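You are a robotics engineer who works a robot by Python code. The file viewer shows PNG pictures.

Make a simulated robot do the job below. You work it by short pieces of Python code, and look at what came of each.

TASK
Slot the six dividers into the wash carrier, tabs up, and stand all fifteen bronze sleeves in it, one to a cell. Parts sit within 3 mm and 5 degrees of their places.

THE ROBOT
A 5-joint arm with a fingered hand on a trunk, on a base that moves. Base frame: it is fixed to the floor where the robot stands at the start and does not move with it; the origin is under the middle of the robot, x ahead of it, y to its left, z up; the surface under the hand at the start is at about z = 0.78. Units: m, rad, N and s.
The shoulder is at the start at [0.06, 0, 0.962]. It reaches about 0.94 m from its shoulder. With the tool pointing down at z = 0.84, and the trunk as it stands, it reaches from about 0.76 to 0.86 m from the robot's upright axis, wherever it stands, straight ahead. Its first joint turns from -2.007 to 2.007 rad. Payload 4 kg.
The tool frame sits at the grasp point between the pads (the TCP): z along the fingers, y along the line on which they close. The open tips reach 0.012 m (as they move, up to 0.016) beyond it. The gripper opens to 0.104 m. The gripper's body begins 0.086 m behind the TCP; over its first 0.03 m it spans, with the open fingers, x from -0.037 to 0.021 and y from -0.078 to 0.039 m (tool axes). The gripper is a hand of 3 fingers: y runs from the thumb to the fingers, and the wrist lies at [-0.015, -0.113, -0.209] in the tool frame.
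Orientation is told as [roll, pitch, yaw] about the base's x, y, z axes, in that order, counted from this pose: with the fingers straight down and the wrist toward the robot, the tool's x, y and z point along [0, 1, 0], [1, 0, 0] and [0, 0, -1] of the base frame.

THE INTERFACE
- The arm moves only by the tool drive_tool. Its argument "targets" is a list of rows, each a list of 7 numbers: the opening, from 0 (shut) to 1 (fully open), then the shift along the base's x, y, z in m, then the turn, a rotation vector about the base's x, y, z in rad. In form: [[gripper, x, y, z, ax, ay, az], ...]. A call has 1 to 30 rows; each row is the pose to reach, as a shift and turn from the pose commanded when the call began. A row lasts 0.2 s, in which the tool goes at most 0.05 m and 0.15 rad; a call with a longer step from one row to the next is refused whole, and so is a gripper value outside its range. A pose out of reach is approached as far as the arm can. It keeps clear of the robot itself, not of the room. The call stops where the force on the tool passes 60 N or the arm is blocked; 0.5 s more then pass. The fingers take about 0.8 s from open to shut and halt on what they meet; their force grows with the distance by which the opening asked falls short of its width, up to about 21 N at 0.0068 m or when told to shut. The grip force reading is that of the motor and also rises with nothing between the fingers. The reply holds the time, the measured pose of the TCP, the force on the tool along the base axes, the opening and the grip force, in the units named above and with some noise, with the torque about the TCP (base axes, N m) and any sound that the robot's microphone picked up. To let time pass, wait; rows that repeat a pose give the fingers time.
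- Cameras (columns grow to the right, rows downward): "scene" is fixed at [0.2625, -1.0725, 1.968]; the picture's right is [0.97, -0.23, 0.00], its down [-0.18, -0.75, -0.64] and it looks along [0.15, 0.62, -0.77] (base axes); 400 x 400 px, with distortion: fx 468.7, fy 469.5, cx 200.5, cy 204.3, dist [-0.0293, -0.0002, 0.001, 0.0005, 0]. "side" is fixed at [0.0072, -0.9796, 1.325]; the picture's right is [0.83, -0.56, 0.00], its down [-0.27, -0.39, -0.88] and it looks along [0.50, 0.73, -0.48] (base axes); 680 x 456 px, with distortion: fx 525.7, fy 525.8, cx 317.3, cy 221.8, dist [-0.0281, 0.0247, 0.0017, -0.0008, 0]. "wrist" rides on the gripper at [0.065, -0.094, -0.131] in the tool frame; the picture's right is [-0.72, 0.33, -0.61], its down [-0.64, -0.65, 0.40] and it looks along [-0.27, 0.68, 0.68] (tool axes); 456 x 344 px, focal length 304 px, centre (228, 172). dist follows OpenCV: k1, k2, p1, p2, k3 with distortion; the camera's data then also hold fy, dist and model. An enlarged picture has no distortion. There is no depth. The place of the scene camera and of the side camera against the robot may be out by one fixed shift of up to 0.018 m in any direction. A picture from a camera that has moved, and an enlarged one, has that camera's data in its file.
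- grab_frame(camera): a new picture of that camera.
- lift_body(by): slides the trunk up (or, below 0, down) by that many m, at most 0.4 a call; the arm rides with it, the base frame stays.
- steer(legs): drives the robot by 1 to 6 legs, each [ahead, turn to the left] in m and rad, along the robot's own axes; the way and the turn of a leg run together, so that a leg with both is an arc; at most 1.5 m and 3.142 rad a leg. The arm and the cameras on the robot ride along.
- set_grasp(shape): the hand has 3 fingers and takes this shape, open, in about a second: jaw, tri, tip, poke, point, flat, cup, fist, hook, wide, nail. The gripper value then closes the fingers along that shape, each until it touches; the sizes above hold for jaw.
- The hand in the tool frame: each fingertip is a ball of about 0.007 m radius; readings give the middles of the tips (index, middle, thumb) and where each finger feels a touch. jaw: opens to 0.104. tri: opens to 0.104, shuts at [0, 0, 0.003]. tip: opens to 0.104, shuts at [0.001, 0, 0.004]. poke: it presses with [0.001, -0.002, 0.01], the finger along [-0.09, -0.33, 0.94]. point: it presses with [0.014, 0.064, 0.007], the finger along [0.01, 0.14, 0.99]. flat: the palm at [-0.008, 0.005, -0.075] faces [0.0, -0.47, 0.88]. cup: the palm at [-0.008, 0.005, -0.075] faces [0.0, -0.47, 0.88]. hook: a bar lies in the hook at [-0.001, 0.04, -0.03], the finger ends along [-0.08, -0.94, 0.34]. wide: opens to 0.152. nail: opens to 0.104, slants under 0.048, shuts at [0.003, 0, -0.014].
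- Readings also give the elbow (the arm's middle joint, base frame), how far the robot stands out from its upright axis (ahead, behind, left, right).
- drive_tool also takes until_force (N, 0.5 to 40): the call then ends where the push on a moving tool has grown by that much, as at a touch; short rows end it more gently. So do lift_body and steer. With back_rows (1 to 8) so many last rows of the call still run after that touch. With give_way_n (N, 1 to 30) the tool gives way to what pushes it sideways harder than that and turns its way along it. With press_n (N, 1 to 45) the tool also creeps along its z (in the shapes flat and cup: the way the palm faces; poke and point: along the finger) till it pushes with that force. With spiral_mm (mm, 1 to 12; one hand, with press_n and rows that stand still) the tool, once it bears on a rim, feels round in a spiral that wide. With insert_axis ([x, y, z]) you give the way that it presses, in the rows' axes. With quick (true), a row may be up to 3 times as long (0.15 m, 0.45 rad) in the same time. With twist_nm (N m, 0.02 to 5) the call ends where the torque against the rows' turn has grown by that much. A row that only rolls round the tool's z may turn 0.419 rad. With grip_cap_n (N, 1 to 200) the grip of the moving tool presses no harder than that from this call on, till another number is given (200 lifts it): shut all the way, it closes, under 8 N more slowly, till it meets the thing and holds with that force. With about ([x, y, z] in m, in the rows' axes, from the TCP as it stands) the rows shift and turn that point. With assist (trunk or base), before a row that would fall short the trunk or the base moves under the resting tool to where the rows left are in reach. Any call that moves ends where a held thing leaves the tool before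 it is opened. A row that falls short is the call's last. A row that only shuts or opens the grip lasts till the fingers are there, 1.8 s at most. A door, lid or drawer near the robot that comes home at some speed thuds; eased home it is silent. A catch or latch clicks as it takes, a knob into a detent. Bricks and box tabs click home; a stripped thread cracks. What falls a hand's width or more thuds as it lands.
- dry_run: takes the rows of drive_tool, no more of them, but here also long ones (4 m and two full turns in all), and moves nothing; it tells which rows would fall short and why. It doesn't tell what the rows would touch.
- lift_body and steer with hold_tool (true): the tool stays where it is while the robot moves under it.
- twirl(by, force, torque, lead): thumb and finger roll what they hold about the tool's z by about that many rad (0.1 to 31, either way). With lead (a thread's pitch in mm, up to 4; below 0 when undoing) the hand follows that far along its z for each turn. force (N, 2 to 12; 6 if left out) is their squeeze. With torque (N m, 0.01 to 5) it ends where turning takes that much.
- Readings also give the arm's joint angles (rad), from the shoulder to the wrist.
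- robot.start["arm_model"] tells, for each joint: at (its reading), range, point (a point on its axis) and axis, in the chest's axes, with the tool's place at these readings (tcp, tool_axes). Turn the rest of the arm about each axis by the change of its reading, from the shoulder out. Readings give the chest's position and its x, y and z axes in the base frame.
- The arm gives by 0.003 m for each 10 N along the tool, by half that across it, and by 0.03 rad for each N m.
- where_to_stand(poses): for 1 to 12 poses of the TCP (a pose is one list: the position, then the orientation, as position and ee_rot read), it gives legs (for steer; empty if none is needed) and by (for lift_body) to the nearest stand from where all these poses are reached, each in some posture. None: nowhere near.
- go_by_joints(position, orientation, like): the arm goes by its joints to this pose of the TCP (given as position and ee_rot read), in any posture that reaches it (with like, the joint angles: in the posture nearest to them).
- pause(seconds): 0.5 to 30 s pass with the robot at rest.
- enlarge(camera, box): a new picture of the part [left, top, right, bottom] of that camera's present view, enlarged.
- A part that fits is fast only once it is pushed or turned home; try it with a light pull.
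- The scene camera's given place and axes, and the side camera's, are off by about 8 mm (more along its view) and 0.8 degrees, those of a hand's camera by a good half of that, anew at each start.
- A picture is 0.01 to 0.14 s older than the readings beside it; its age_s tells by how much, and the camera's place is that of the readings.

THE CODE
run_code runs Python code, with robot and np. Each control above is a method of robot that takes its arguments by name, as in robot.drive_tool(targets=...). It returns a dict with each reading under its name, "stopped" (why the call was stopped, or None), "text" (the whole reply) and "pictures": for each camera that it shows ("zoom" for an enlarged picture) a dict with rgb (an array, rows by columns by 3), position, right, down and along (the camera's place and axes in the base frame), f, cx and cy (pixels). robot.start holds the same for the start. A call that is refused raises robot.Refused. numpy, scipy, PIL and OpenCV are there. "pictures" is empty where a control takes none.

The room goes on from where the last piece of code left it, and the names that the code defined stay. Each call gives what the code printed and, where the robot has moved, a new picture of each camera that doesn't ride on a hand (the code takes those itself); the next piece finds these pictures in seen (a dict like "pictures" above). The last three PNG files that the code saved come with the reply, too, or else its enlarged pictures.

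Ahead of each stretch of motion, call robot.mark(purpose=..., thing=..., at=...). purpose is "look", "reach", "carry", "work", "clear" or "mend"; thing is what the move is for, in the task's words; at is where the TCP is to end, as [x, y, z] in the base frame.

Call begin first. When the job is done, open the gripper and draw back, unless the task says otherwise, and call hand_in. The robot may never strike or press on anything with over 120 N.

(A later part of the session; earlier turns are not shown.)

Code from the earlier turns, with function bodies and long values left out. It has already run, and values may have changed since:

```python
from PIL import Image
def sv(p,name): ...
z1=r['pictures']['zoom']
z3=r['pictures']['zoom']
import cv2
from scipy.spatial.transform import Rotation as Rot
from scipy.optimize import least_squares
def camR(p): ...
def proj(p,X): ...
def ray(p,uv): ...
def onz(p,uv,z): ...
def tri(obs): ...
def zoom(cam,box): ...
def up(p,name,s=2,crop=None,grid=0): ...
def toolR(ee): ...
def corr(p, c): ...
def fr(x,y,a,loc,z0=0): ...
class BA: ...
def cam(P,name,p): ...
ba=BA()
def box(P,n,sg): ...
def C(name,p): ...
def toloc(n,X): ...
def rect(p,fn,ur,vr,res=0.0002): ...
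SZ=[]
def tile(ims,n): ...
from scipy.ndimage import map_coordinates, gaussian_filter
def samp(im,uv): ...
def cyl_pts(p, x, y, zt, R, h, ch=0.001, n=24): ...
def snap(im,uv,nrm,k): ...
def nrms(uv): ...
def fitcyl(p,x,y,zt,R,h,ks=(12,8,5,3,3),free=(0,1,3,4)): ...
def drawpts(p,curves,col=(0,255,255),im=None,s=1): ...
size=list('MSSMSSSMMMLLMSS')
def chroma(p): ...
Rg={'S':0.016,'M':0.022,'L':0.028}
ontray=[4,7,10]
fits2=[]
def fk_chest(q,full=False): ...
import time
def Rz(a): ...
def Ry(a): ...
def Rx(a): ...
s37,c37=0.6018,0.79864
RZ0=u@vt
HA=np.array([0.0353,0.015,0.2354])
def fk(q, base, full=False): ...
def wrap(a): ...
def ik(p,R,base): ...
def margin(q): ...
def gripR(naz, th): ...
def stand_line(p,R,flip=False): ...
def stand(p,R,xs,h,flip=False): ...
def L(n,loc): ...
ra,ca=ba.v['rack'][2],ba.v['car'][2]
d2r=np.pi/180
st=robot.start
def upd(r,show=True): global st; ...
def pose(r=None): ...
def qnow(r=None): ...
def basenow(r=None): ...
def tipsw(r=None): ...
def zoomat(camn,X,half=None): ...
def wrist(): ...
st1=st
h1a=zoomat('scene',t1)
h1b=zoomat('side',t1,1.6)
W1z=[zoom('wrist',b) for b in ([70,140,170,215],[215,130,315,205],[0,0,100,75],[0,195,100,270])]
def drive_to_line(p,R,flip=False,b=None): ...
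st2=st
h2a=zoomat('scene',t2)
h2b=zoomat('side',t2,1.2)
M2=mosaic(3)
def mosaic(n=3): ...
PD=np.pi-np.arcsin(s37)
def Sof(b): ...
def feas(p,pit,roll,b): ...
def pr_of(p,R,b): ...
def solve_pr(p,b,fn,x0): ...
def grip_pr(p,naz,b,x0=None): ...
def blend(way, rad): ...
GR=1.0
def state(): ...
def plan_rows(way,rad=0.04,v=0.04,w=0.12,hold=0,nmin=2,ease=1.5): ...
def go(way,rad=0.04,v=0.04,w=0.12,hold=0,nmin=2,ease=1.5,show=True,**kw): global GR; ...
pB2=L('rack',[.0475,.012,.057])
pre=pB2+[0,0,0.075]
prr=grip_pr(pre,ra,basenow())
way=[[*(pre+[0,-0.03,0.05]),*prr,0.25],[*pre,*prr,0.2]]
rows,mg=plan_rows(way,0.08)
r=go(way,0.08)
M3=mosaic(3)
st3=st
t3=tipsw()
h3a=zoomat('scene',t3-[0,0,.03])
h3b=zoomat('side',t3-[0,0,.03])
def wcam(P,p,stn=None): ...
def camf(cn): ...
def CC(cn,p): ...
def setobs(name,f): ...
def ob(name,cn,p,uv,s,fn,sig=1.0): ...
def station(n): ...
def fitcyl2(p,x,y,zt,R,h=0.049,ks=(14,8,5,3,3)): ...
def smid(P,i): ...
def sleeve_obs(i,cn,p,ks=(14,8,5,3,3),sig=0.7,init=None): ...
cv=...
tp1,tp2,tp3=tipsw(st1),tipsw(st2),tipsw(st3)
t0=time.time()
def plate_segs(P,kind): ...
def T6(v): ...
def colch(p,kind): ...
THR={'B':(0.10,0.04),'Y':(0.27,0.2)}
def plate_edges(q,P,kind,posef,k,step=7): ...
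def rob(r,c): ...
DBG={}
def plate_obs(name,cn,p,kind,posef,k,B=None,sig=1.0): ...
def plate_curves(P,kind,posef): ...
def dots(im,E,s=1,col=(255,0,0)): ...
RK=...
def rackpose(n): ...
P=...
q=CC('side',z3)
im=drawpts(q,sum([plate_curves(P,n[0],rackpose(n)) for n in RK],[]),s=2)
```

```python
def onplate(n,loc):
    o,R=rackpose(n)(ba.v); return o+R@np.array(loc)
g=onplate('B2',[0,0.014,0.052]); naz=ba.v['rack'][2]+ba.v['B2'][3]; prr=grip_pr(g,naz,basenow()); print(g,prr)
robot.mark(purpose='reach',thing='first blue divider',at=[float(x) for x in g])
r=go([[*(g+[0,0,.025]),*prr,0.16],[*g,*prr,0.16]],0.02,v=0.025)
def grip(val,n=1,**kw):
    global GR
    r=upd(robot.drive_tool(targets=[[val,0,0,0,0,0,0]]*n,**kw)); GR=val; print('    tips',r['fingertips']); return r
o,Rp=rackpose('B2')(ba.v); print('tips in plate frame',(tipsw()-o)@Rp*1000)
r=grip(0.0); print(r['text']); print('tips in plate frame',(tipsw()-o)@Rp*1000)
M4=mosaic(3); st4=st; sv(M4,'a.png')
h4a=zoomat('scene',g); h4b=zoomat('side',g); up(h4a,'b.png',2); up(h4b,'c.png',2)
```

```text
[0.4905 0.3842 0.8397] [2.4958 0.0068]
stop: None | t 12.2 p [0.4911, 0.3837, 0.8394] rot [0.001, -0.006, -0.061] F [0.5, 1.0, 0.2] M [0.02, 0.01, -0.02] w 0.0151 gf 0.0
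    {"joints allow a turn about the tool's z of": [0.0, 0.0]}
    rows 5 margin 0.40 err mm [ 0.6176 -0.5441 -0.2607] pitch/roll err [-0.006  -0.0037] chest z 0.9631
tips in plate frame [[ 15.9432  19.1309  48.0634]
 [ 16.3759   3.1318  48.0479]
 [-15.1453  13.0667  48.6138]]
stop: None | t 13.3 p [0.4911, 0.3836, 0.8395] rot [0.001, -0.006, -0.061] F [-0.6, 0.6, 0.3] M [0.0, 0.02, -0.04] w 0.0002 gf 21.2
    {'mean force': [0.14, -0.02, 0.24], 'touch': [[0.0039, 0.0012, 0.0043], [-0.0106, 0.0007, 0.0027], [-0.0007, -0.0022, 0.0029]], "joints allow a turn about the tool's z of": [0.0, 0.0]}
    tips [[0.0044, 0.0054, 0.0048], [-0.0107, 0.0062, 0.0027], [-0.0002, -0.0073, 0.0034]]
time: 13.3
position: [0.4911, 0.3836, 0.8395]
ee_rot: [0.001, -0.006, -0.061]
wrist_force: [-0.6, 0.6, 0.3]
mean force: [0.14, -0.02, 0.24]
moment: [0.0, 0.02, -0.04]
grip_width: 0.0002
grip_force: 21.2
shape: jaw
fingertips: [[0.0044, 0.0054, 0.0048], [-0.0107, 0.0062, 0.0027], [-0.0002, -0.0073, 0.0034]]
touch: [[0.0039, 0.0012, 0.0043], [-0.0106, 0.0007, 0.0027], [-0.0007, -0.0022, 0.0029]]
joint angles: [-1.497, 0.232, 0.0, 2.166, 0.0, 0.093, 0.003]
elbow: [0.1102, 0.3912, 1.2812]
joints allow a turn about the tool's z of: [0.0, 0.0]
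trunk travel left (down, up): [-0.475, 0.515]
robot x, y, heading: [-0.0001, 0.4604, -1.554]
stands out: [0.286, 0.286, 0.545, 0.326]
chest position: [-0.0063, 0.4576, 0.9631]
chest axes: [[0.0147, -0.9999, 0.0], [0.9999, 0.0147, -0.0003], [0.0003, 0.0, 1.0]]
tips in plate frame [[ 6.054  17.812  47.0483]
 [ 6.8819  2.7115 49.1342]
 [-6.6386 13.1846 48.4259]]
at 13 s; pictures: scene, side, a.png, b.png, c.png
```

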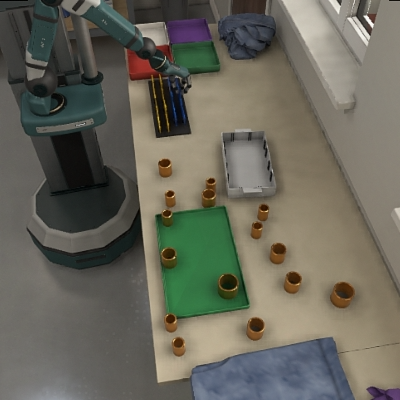

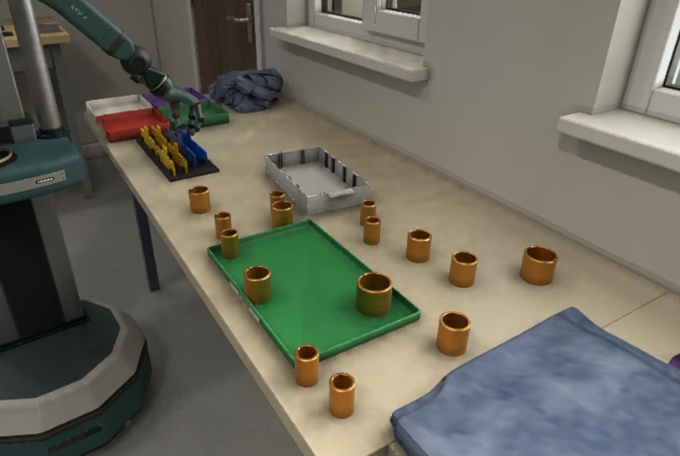

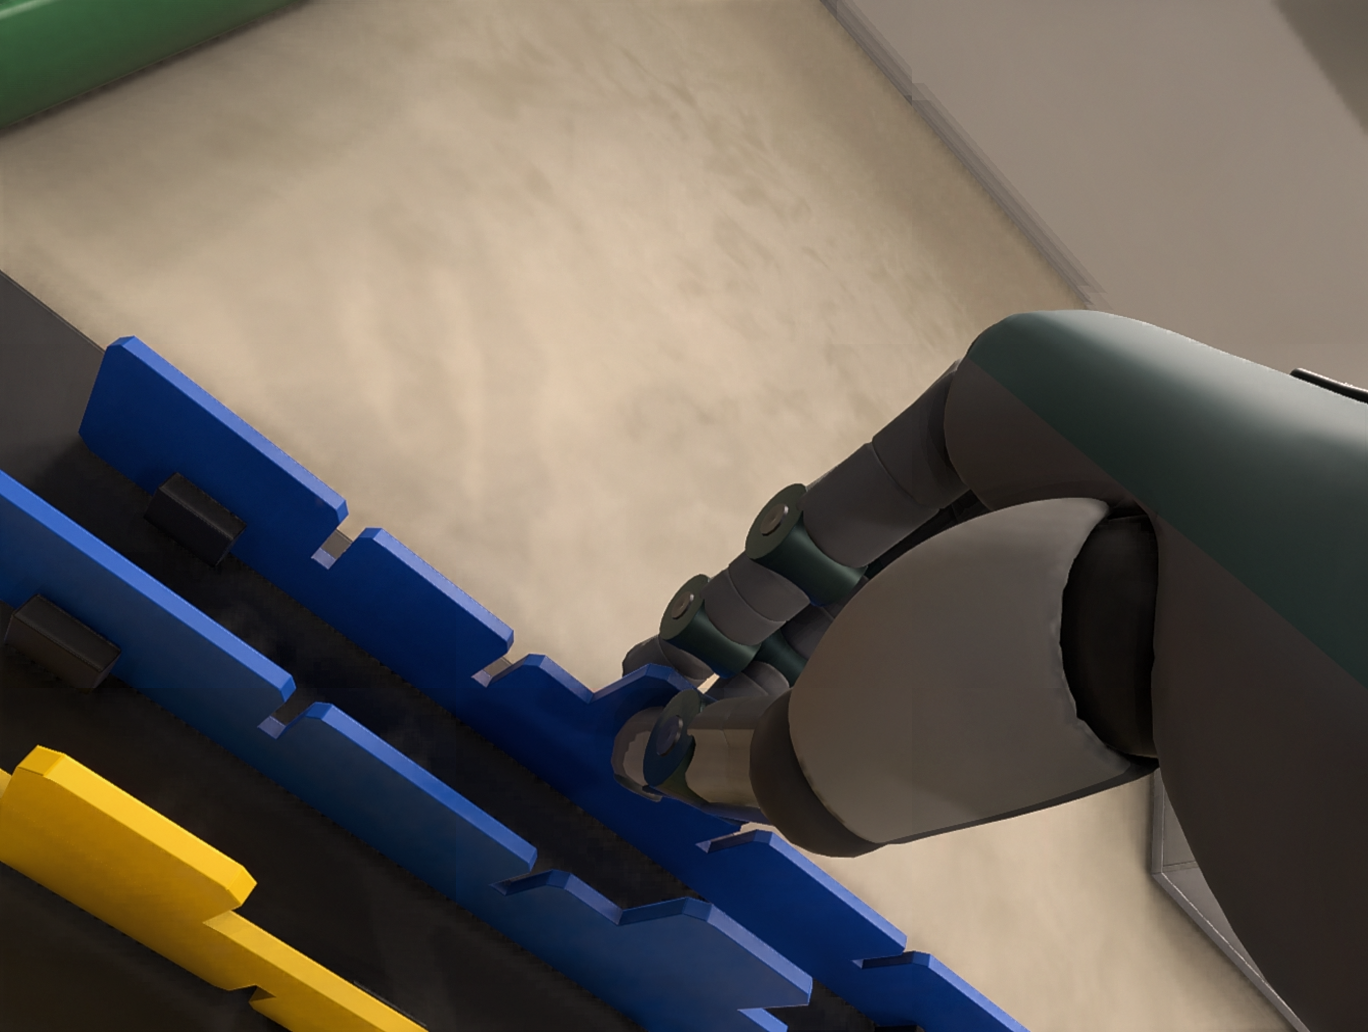

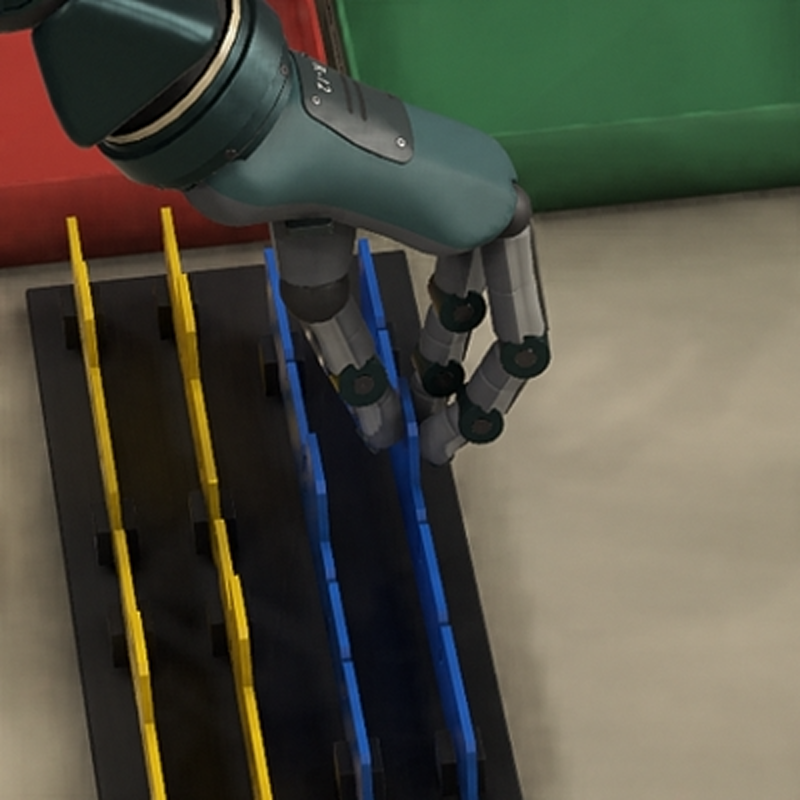

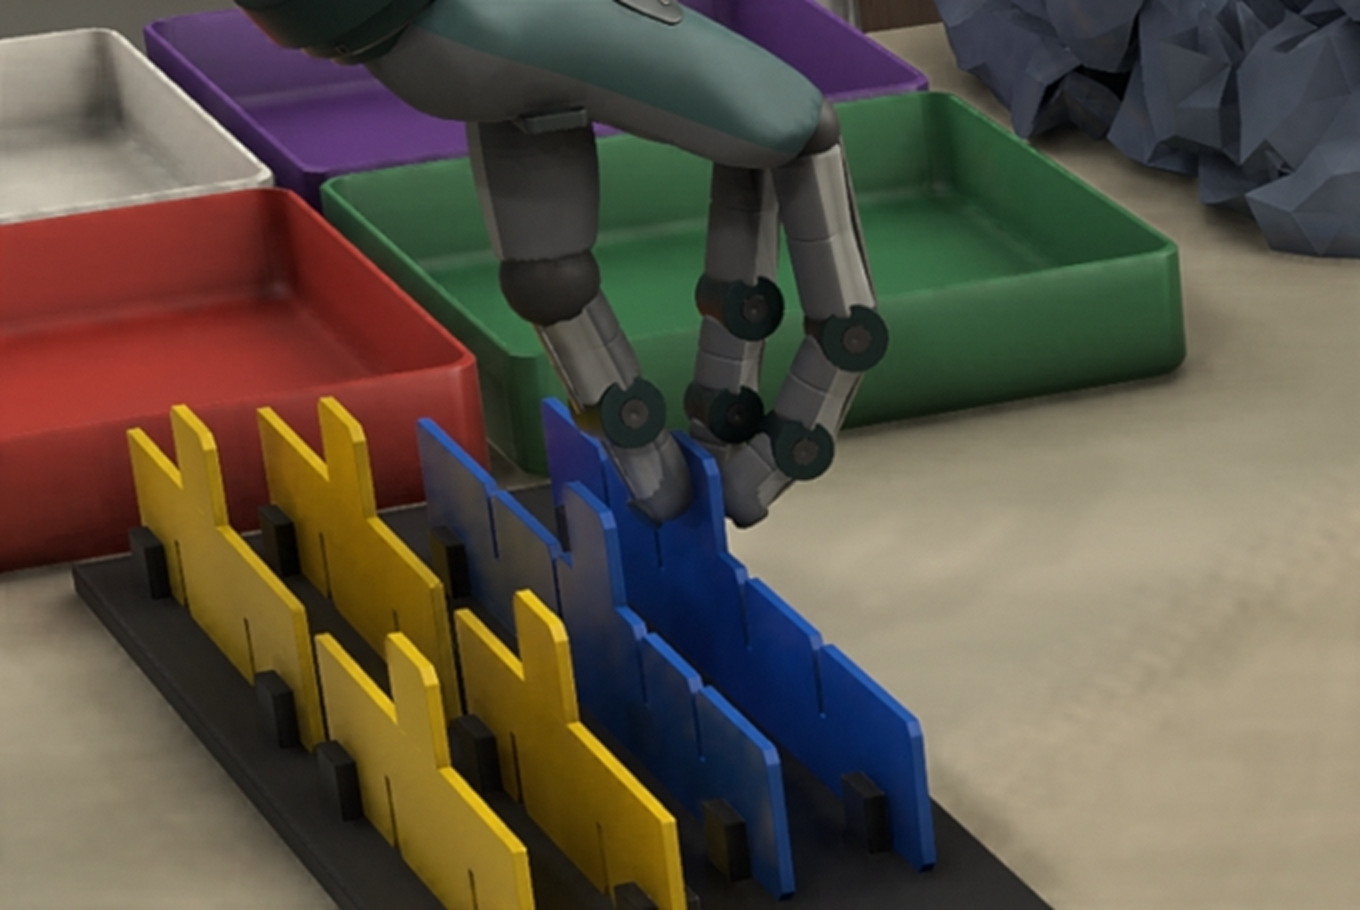

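```python
station('w4')
for k in (8,4):
    for n in('B1','Y4'): plate_obs(n+' w4','w4',M4,n[0],rackpose(n),k,sig=1.0)
    P=ba.solve(show=False)
print(P['wr']*1000,P['w4']*1000,P['w3']*1000,P['z0'],P['car'])
b=basenow(); ca=P['car'][2]
tgt=L('car',[.0255,.0135,0.003+0.052+0.065]); d=drive_to_line(tgt,gripR(ca,0)); print(d)
here=tgt-d*np.array([np.cos(b[2]),np.sin(b[2]),0]); s0=state()
robot.mark(purpose='carry',thing='first blue divider',at=[float(x) for x in tgt])
r=go([[*(s0[:3]+[0,0,0.075]),s0[3],s0[4],0],[*here,PD,0,0]],0.04,v=0.035,ease=2.5); print(r['fingertips'])
def views(X,hs=1.0,hd=1.3):
    return mosaic(3),zoomat('scene',X,hs),zoomat('side',X,hd)
M5,h5a,h5b=views(pose()[0]-[0,0,.03],1.15); st5=st
sv(M5,'a.png'); up(h5a,'b.png',2); up(h5b,'c.png',2)
```

```text
[-1.5486 -2.7991 -1.8132  4.3837 -7.2482  6.9635] [ 0.1319  0.4142 -0.1472  0.5269  0.2313  0.1393] [-0.2554 -0.2075 -0.4942  0.5598  0.8596 -0.1831] [0.7818] [ 0.6492 -0.0148 -0.1644  0.1552  0.2694  0.045 ]
0.3061088302378807
stop: None | t 15.7 p [0.6724, 0.3022, 0.9013] rot [0.0, 0.003, -0.164] F [0.6, 0.7, 0.4] M [-0.01, 0.01, 0.02] w 0.0002 gf 21.3
    {'touch': [[0.0063, 0.0012, 0.0039], [-0.0109, 0.0021, 0.0023], [0.0001, -0.0016, 0.0029]], "joints allow a turn about the tool's z of": [0.0, 0.0]}
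    rows 10 margin 0.40 err mm [ 0.3003  1.7528 -0.4874] pitch/roll err [0.003  0.0022] chest z 0.9631
[[0.0058, 0.0055, 0.0049], [-0.0109, 0.0071, 0.0027], [0.0002, -0.0058, 0.0025]]
at 16 s; pictures: scene, side, a.png, b.png, c.png
```

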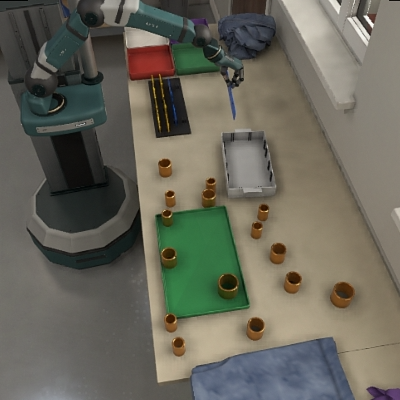

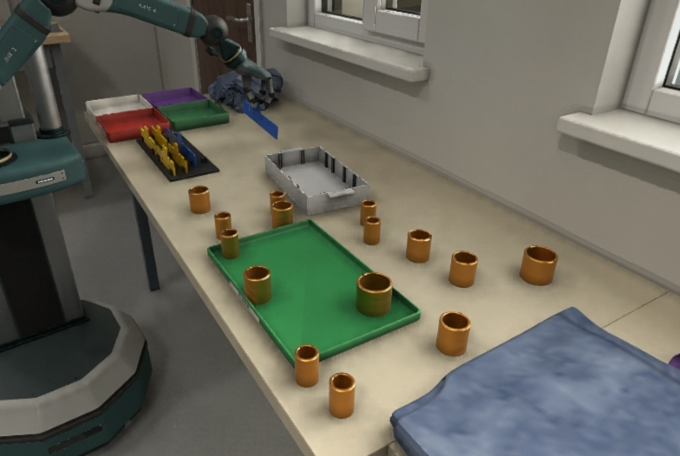

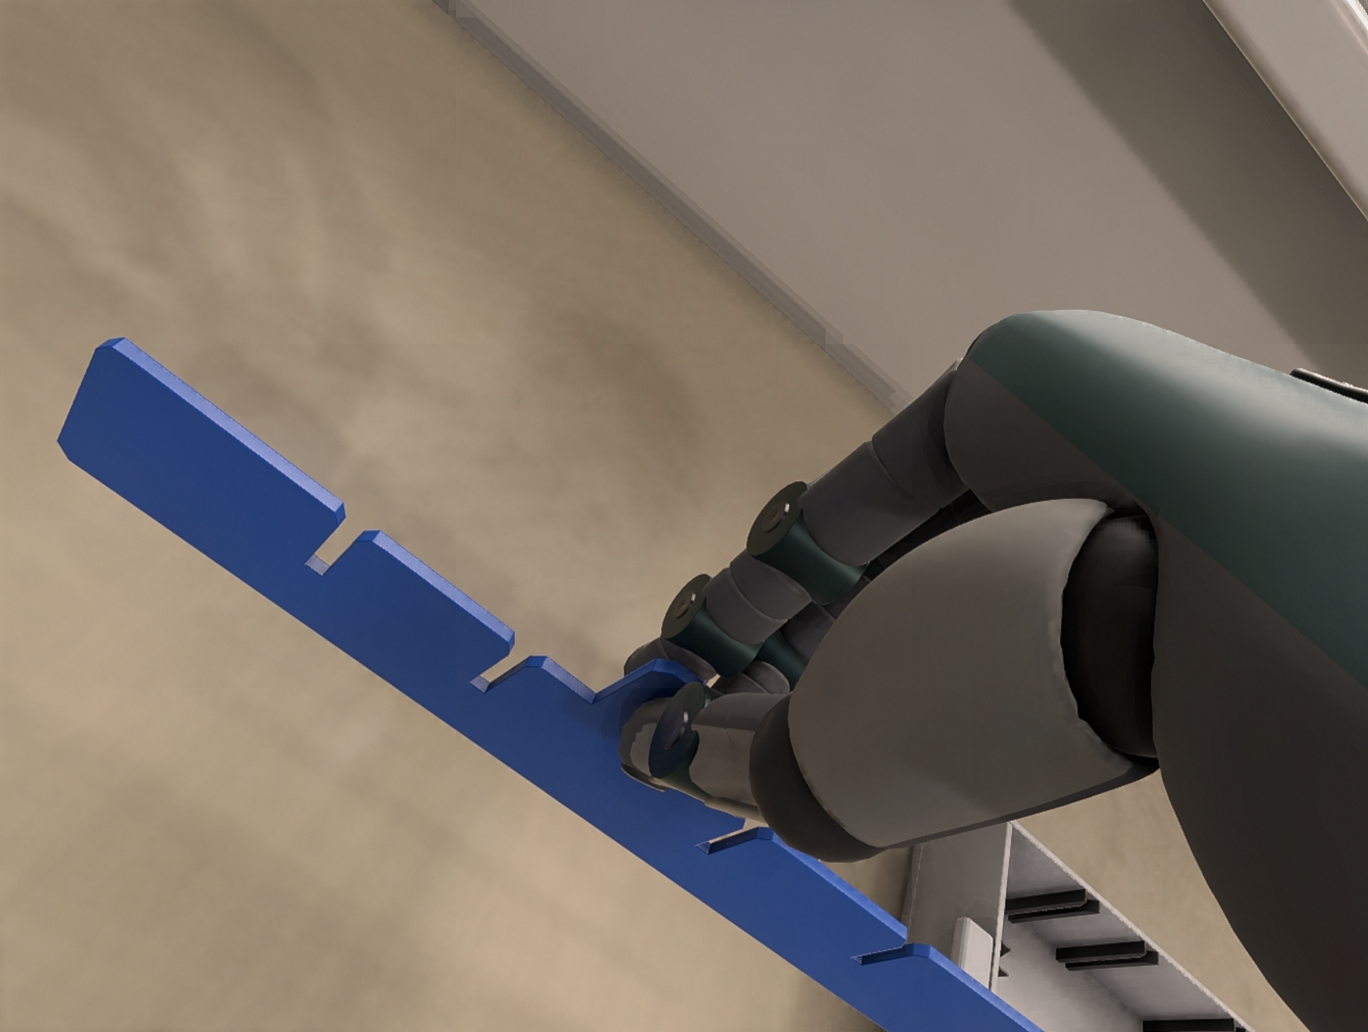

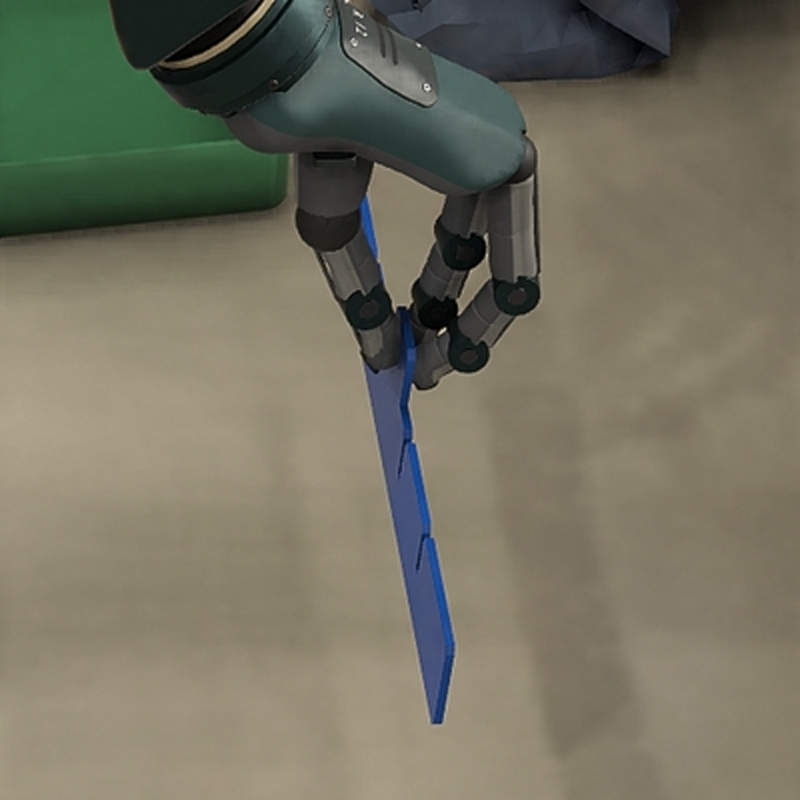

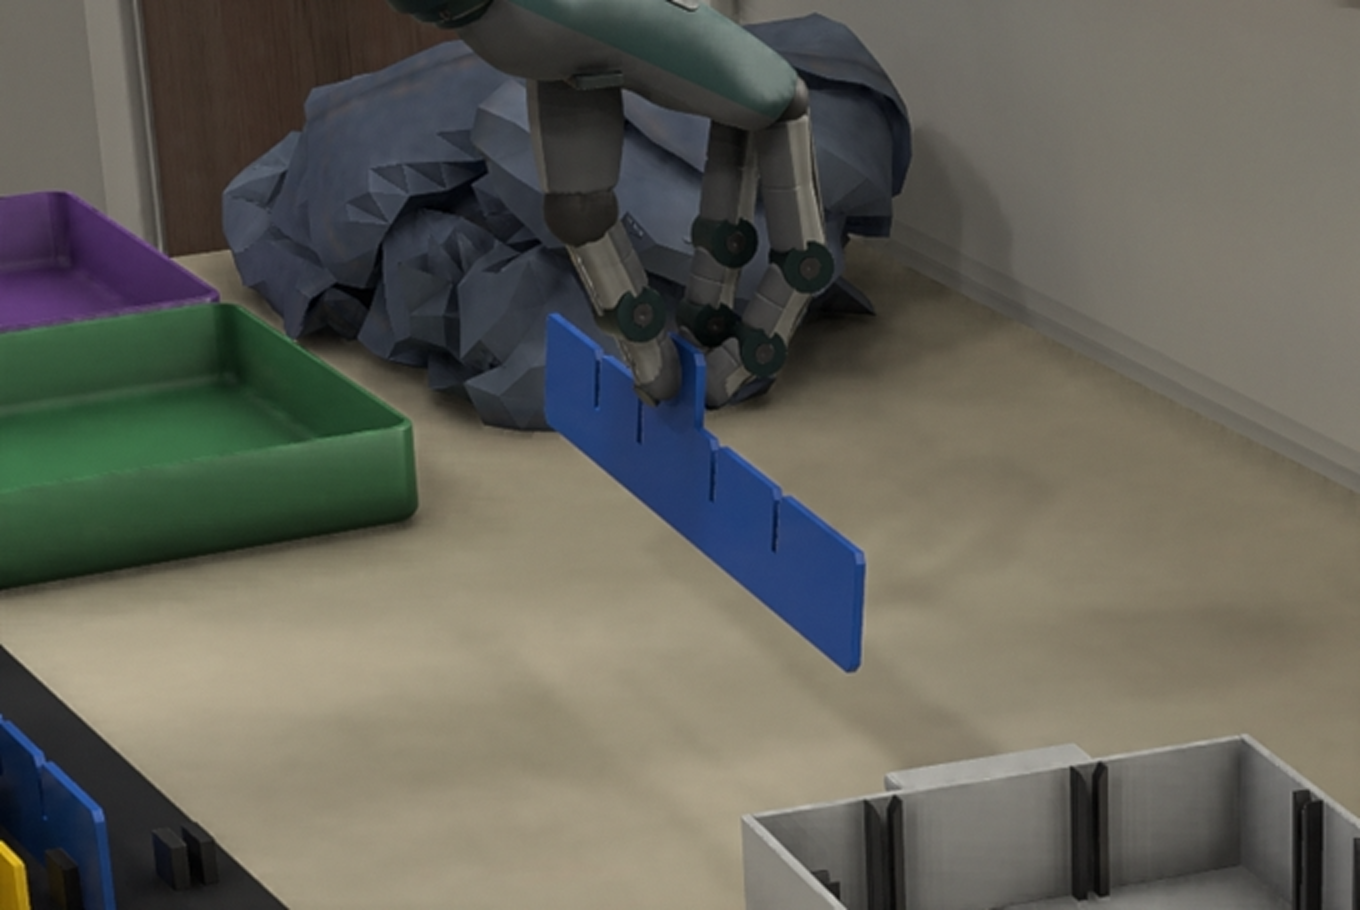

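```python
def fit_plate(kind,vw,o0,R0,ks=(24,14,8,4,3),out='a.png',prior=(0.01,0.2)):
    B=BA(); B.add('pl',np.zeros(6),[prior[0]]*3+[prior[1]]*3); c=np.array([0,0,0.048])
    def pf(P):
        R=R0@Rot.from_rotvec(P['pl'][3:]).as_matrix(); return o0+R0@c+P['pl'][:3]-R@c,R
    for k in ks:
        for i,(cn,p) in enumerate(vw):
            plate_obs('h%d'%i,cn,p,kind,pf,k if cn[0]=='w' else max(k/2,3),B,sig=1.0 if cn[0]=='w' else 0.8)
        B.solve(show=(k==ks[-1]))
    PP={**ba.v,**B.v}; ims=[]
    for i,(cn,p) in enumerate(vw):
        s=1 if cn[0]=='w' else 2
        im=dots(drawpts(CC(cn,p),plate_curves(PP,kind,pf),s=s),DBG['h%d'%i],s); U=proj(CC(cn,p),np.vstack(plate_curves(PP,kind,pf)))*s
        x0,y0=np.clip(U.min(0)-30,0,None).astype(int); x1,y1=(U.max(0)+30).astype(int); ims.append(im[y0:y1,x0:x1])
    ims=[i for i in ims if i.size]; Hh=max(i.shape[0] for i in ims)
    if out: Image.fromarray(np.hstack([np.pad(i,((0,Hh-i.shape[0]),(0,0),(0,0))) for i in ims])).save(out)
    print('sd',B.sd['pl']*1000,'n',[len(DBG['h%d'%i]) for i in range(len(vw))])
    return pf(PP)
def to_tool(o,R,r=None):
    p,Rt=pose(r); return Rt.T@(o-p),Rt.T@R
def from_tool(h,r=None):
    p,Rt=pose(r); return p+Rt@h[0],Rt@h[1]
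def eul(R): return Rot.from_matrix(R).as_euler('xyz')
h0=to_tool(*rackpose('B2')(ba.v),st4)
o,R=fit_plate('B',[('w0',M5),('scene',h5a),('side',h5b)],*from_tool(h0)); held=to_tool(o,R)
print(o,eul(R)/d2r,'in tool',held[0]*1000,'turned in hand deg',Rot.from_matrix(h0[1].T@held[1]).as_rotvec()/d2r)
o,R=fit_plate('B',[('w0',M5)],o,R,ks=(5,3),out=None); print('wrist only',o,eul(R)/d2r)
o,R=fit_plate('B',[('scene',h5a),('side',h5b)],o,R,ks=(5,3),out=None); print('fixed only',o,eul(R)/d2r)
```

```text
h0 rms 0.21 max 0.36
h1 rms 0.40 max 0.88
h2 rms 0.32 max 0.84
sd [0.1414 0.1083 0.1843 1.9183 4.2849 1.2192] n [195, 55, 57]
[0.6659 0.2879 0.8509] [ 0.6636  4.9023 -7.9476] in tool [-15.1855  -3.8879  50.3941] turned in hand deg [0.6509 4.6422 1.5369]
h0 rms 0.14 max 0.37
sd [0.2834 0.1998 0.4486 4.2744 4.1326 2.9816] n [199]
wrist only [0.6666 0.2879 0.8506] [ 0.9505  4.2917 -7.7605]
h0 rms 0.29 max 0.89
h1 rms 0.21 max 0.83
sd [0.3017 0.7856 0.2627 3.2557 5.5192 2.3783] n [54, 55]
fixed only [0.6656 0.2872 0.851 ] [ 0.6922  4.612  -7.8256]
at 16 s; pictures: a.png
```

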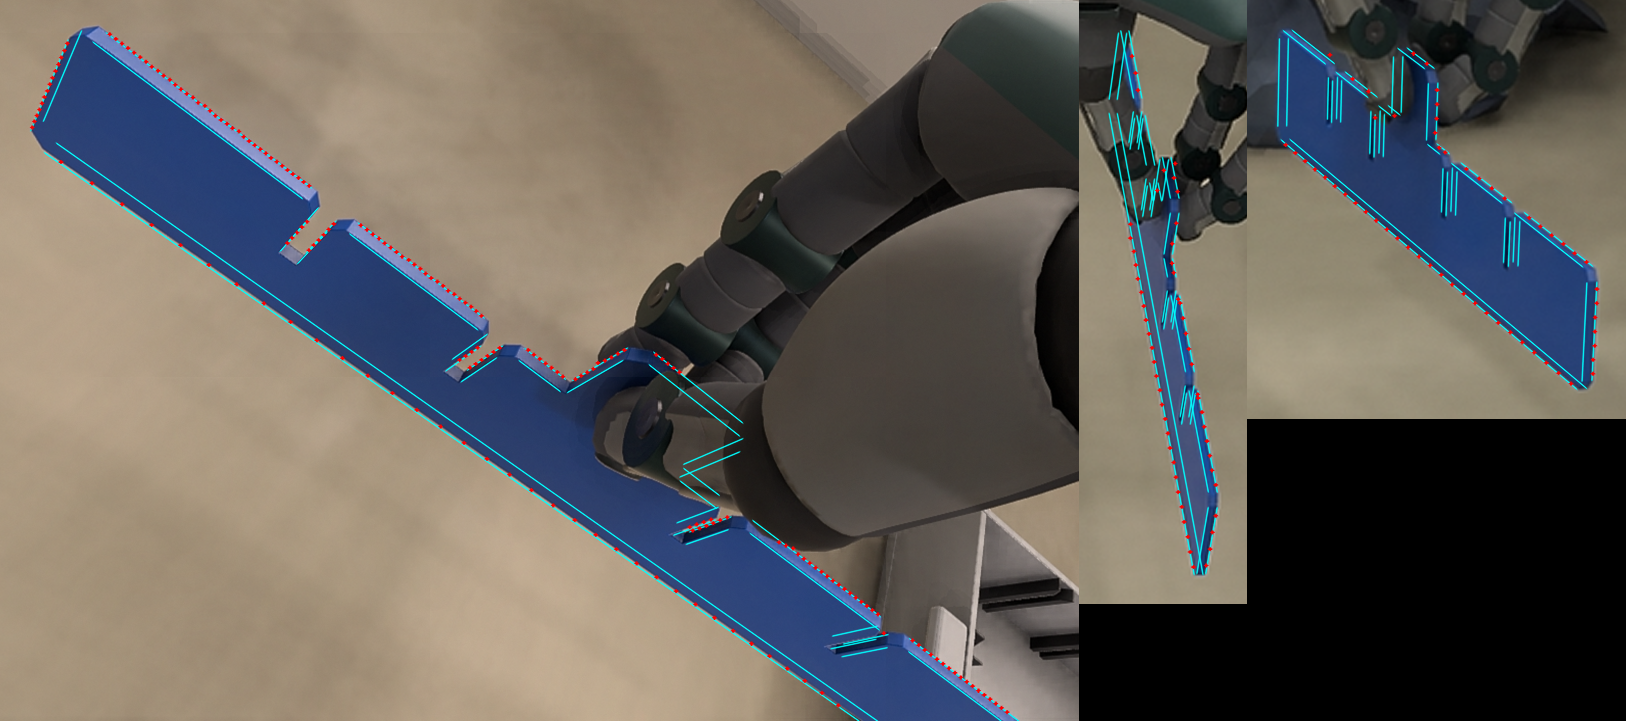

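```python
FLOOR=0.004
def slot_pose(kind,i,dz=0):
    P=ba.v; a=P['car'][2]
    if kind=='B': return L('car',[P['gx'][i],0,FLOOR+dz]),Rz(a)
    return L('car',[0,P['gy'][i],FLOOR+dz]),Rz(a-np.pi/2)
def tool_for(o,R,h):
    Rt=R@h[1].T; return o-Rt@h[0],Rt
pt,Rt=tool_for(*slot_pose('B',1,0.03),held); d=drive_to_line(pt,Rt); print(pt,d,stand_line(pt,Rt))
r=upd(robot.steer(legs=[[float(d),0]])); print(basenow(),r['fingertips']); print('left',drive_to_line(pt,Rt),ik(pt,Rt,basenow()))
M6,h6a,h6b=views(pose()[0]-[0,0,.06],1.4,1.4); st6=st
sv(M6,'b.png')
o,R=fit_plate('B',[('w0',M6),('scene',h6a),('side',h6b)],*from_tool(held),ks=(12,6,3)); h1_=to_tool(o,R)
print(toloc('car',o)*1000,eul(Rz(-ca)@R)/d2r,'in tool',h1_[0]*1000,'turned in hand deg',Rot.from_matrix(held[1].T@h1_[1]).as_rotvec()/d2r); held=h1_
up(h6b,'c.png',2)
```

```text
[ 0.6771 -0.0035  0.8662] 0.27835597055990596 (array([0.5465, 0.0082]), np.float64(-0.20010126438886822))
stop: None | t 17.7 p [0.6763, 0.0243, 0.9017] rot [0.001, 0.0, -0.163] F [-0.7, 0.8, 0.9] M [0.01, 0.03, 0.01] w 0.0002 gf 21.0
    {'touch': [[0.0068, 0.0013, 0.0037], [-0.0108, 0.0023, 0.0035], [-0.0005, -0.0017, 0.0027]]}
[-0.0015  0.1798 -1.5559  0.9625] [[0.007, 0.0047, 0.0058], [-0.0109, 0.0071, 0.0027], [0.0002, -0.0058, 0.0025]]
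left 0.000674251580882461 (array([-1.3546,  0.6424,  1.4563,  0.3143, -0.015 ]), np.float64(0.0007854787525281124), np.True_)
h0 rms 0.14 max 0.35
h1 rms 0.27 max 0.82
h2 rms 0.20 max 0.71
sd [0.138  0.1137 0.1745 1.8122 3.1481 1.2872] n [189, 50, 83]
[[17.3771 27.6197 69.0822]] [1.5599 4.4336 4.0588] in tool [-15.4034  -2.9516  50.8151] turned in hand deg [ 0.6411 -0.2453  2.5254]
at 18 s; pictures: scene, side, b.png, a.png, c.png
```

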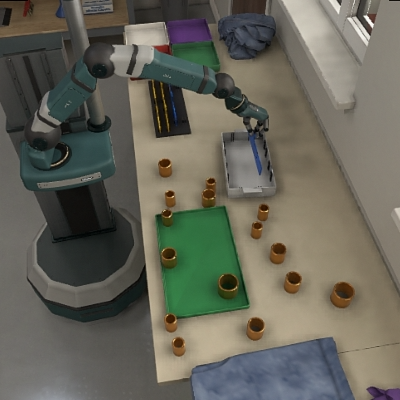

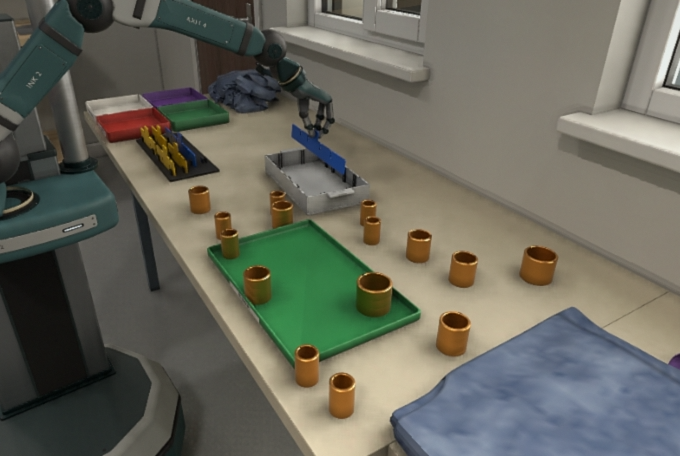

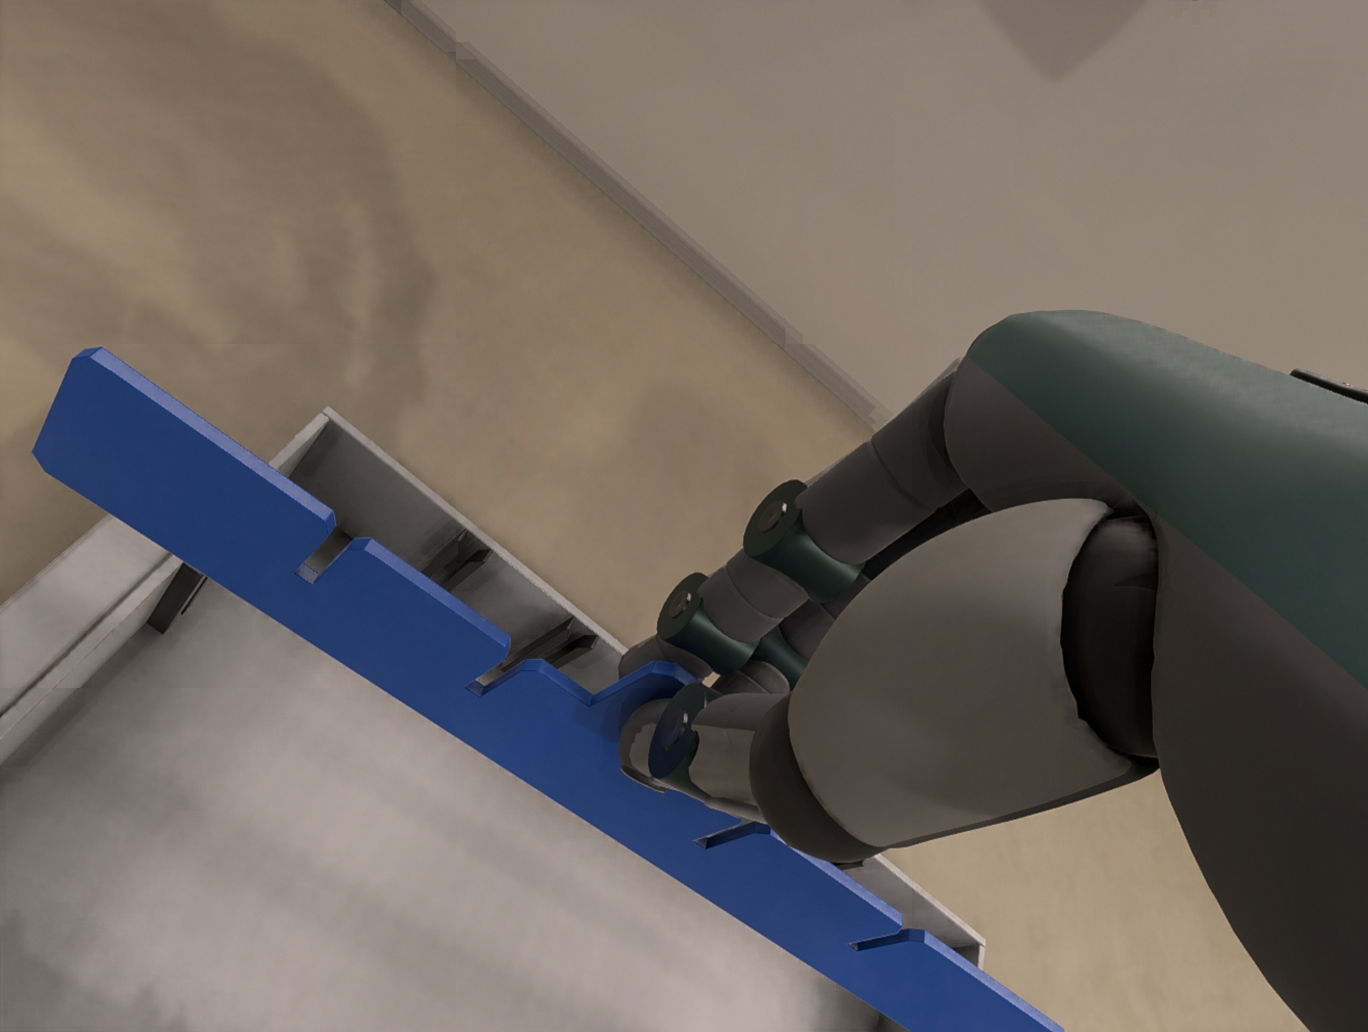

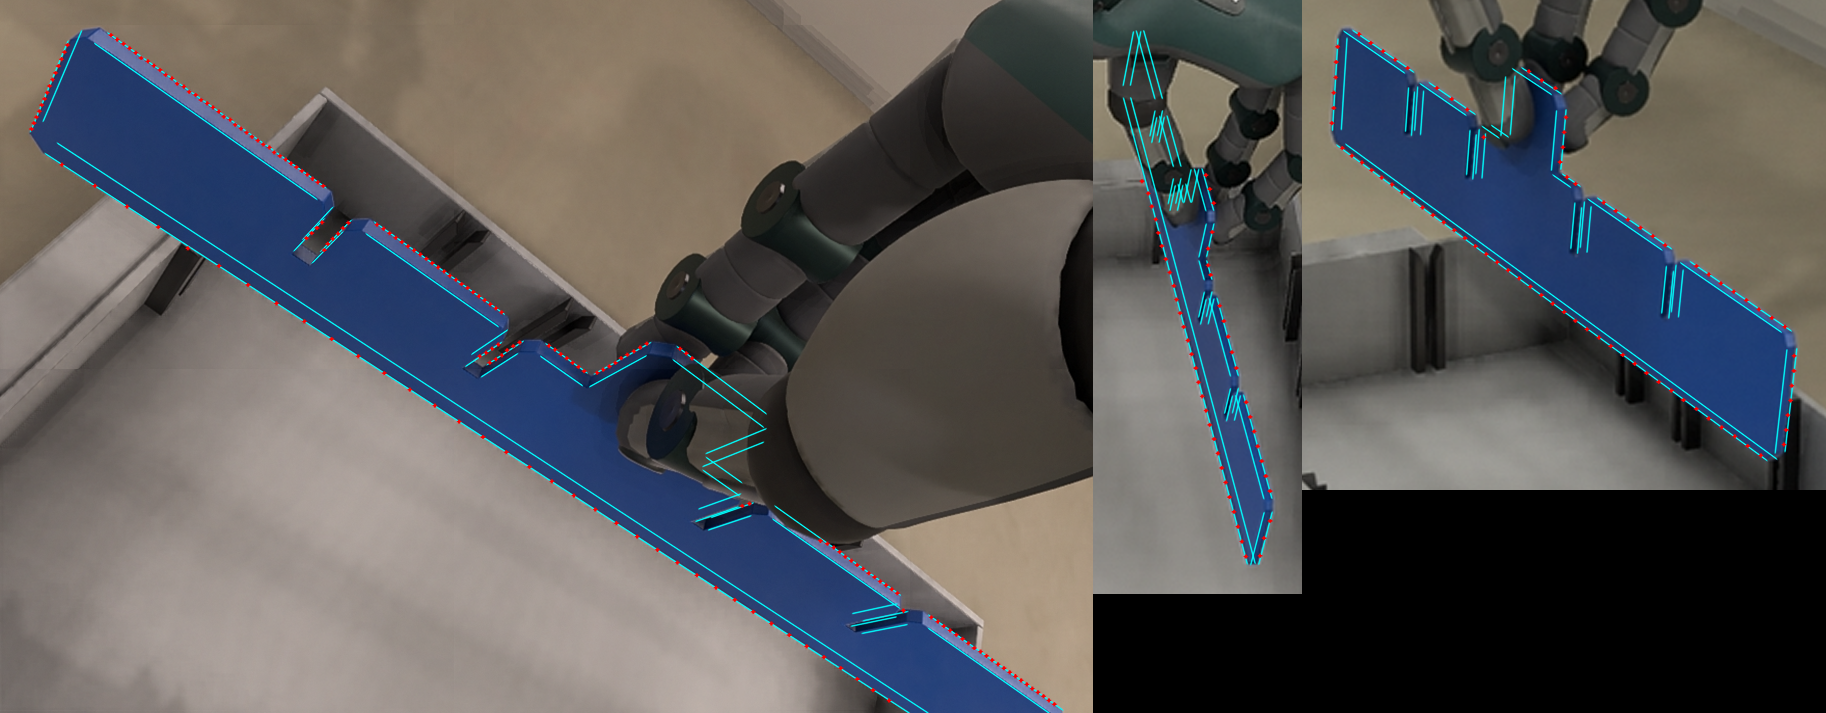

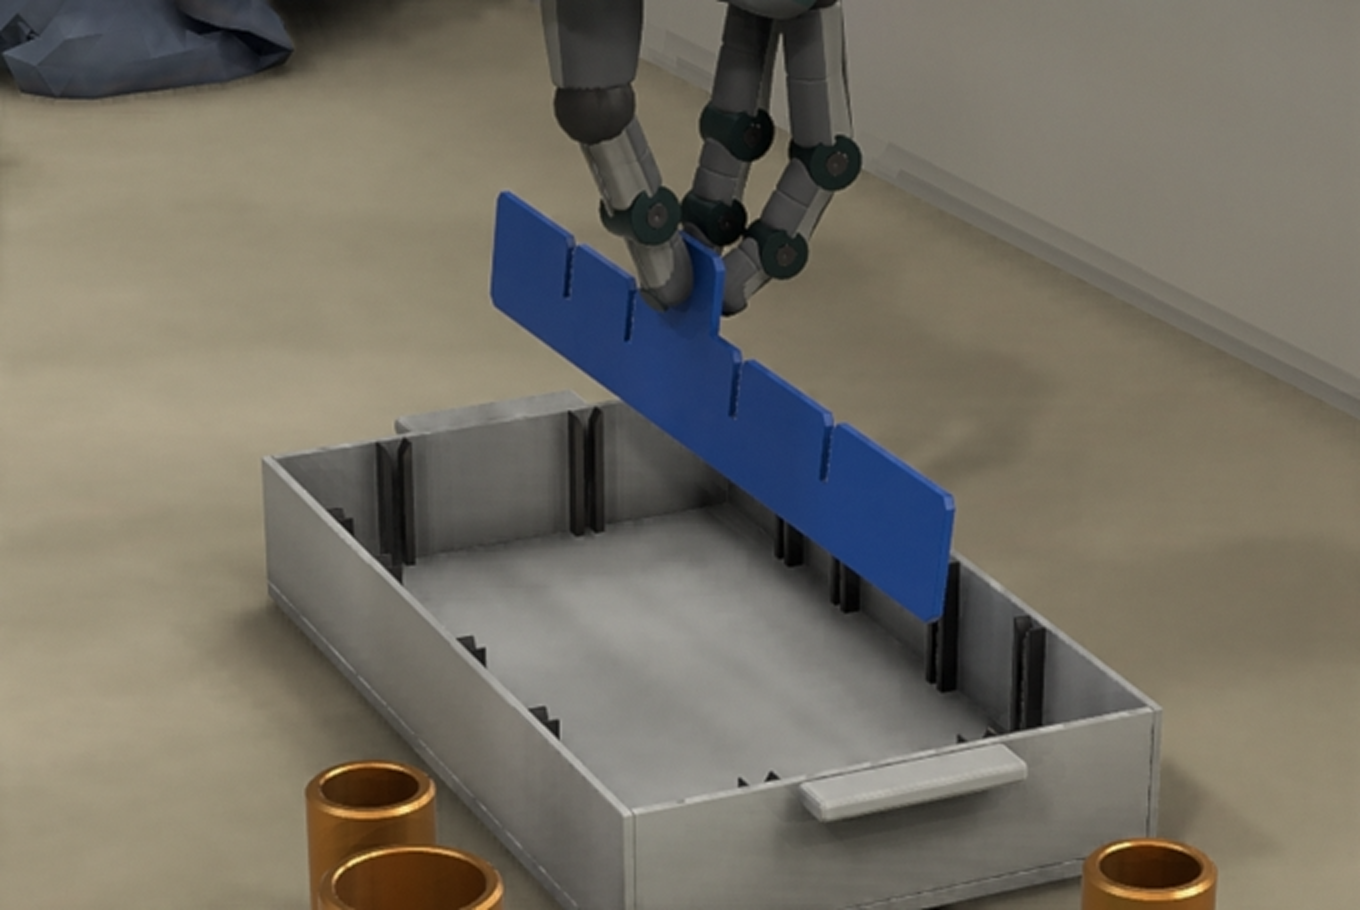

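```python
pt,Rt=tool_for(*slot_pose('B',1,0.056),held); d=drive_to_line(pt,Rt); b=basenow(); print(d)
b2=b.copy(); b2[:2]+=d*np.array([np.cos(b[2]),np.sin(b[2])]); prr=pr_of(pt,Rt,b2)
here=pt-np.r_[b2[:2]-b[:2],0]
r=go([[*here,*prr,0]],nmin=4,grip_cap_n=10); print(r['fingertips'])
def remeasure(kind,ks=(12,6,3),hs=1.4,hd=1.4,cams=('w0','scene','side'),dz=.05):
    global held,VW
    m,a,b=views(pose()[0]-[0,0,dz],hs,hd); VW=dict(w0=m,scene=a,side=b)
    o,R=fit_plate(kind,[(c,VW[c]) for c in cams],*from_tool(held),ks=ks); h=to_tool(o,R); a_=ba.v['car'][2]-(np.pi/2 if kind=='Y' else 0)
    print('in carrier',toloc('car',o)[0]*1000,'deg',eul(Rz(-a_)@R)/d2r,'| in tool',h[0]*1000,'turned in hand deg',Rot.from_matrix(held[1].T@h[1]).as_rotvec()/d2r); held=h
    return o,R
o,R=remeasure('B')
```

```text
-0.041471697156515386
stop: None | t 19.0 p [0.6773, -0.0436, 0.8922] rot [-0.022, -0.079, -0.233] F [-0.2, 0.1, -0.3] M [-0.03, -0.03, 0.02] w 0.0002 gf 10.1
    {'touch': [[0.0053, -0.0017, 0.0041], [-0.0119, 0.0028, 0.0029], [-0.0009, -0.004, 0.0039]], "joints allow a turn about the tool's z of": [0.0, 0.0]}
    rows 4 margin 0.57 err mm [-0.479   0.5548 -0.1455] pitch/roll err [0.     0.0011] chest z 0.9625
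[[0.0066, 0.0016, 0.0045], [-0.0109, 0.0078, 0.0038], [-0.0023, -0.0087, 0.0023]]
h0 rms 0.65 max 1.04
h1 rms 0.98 max 1.30
h2 rms 0.84 max 1.26
sd [0.1631 0.1894 0.272  5.8447 4.4976 3.2998] n [20, 13, 11]
in carrier [ 34.8608 -42.1411  55.2641] deg [ 1.1139 -1.635   2.0396] | in tool [-16.8641  -0.6575  55.6534] turned in hand deg [ 1.2082 -1.6234  2.1215]
at 19 s; pictures: scene, side, a.png
```

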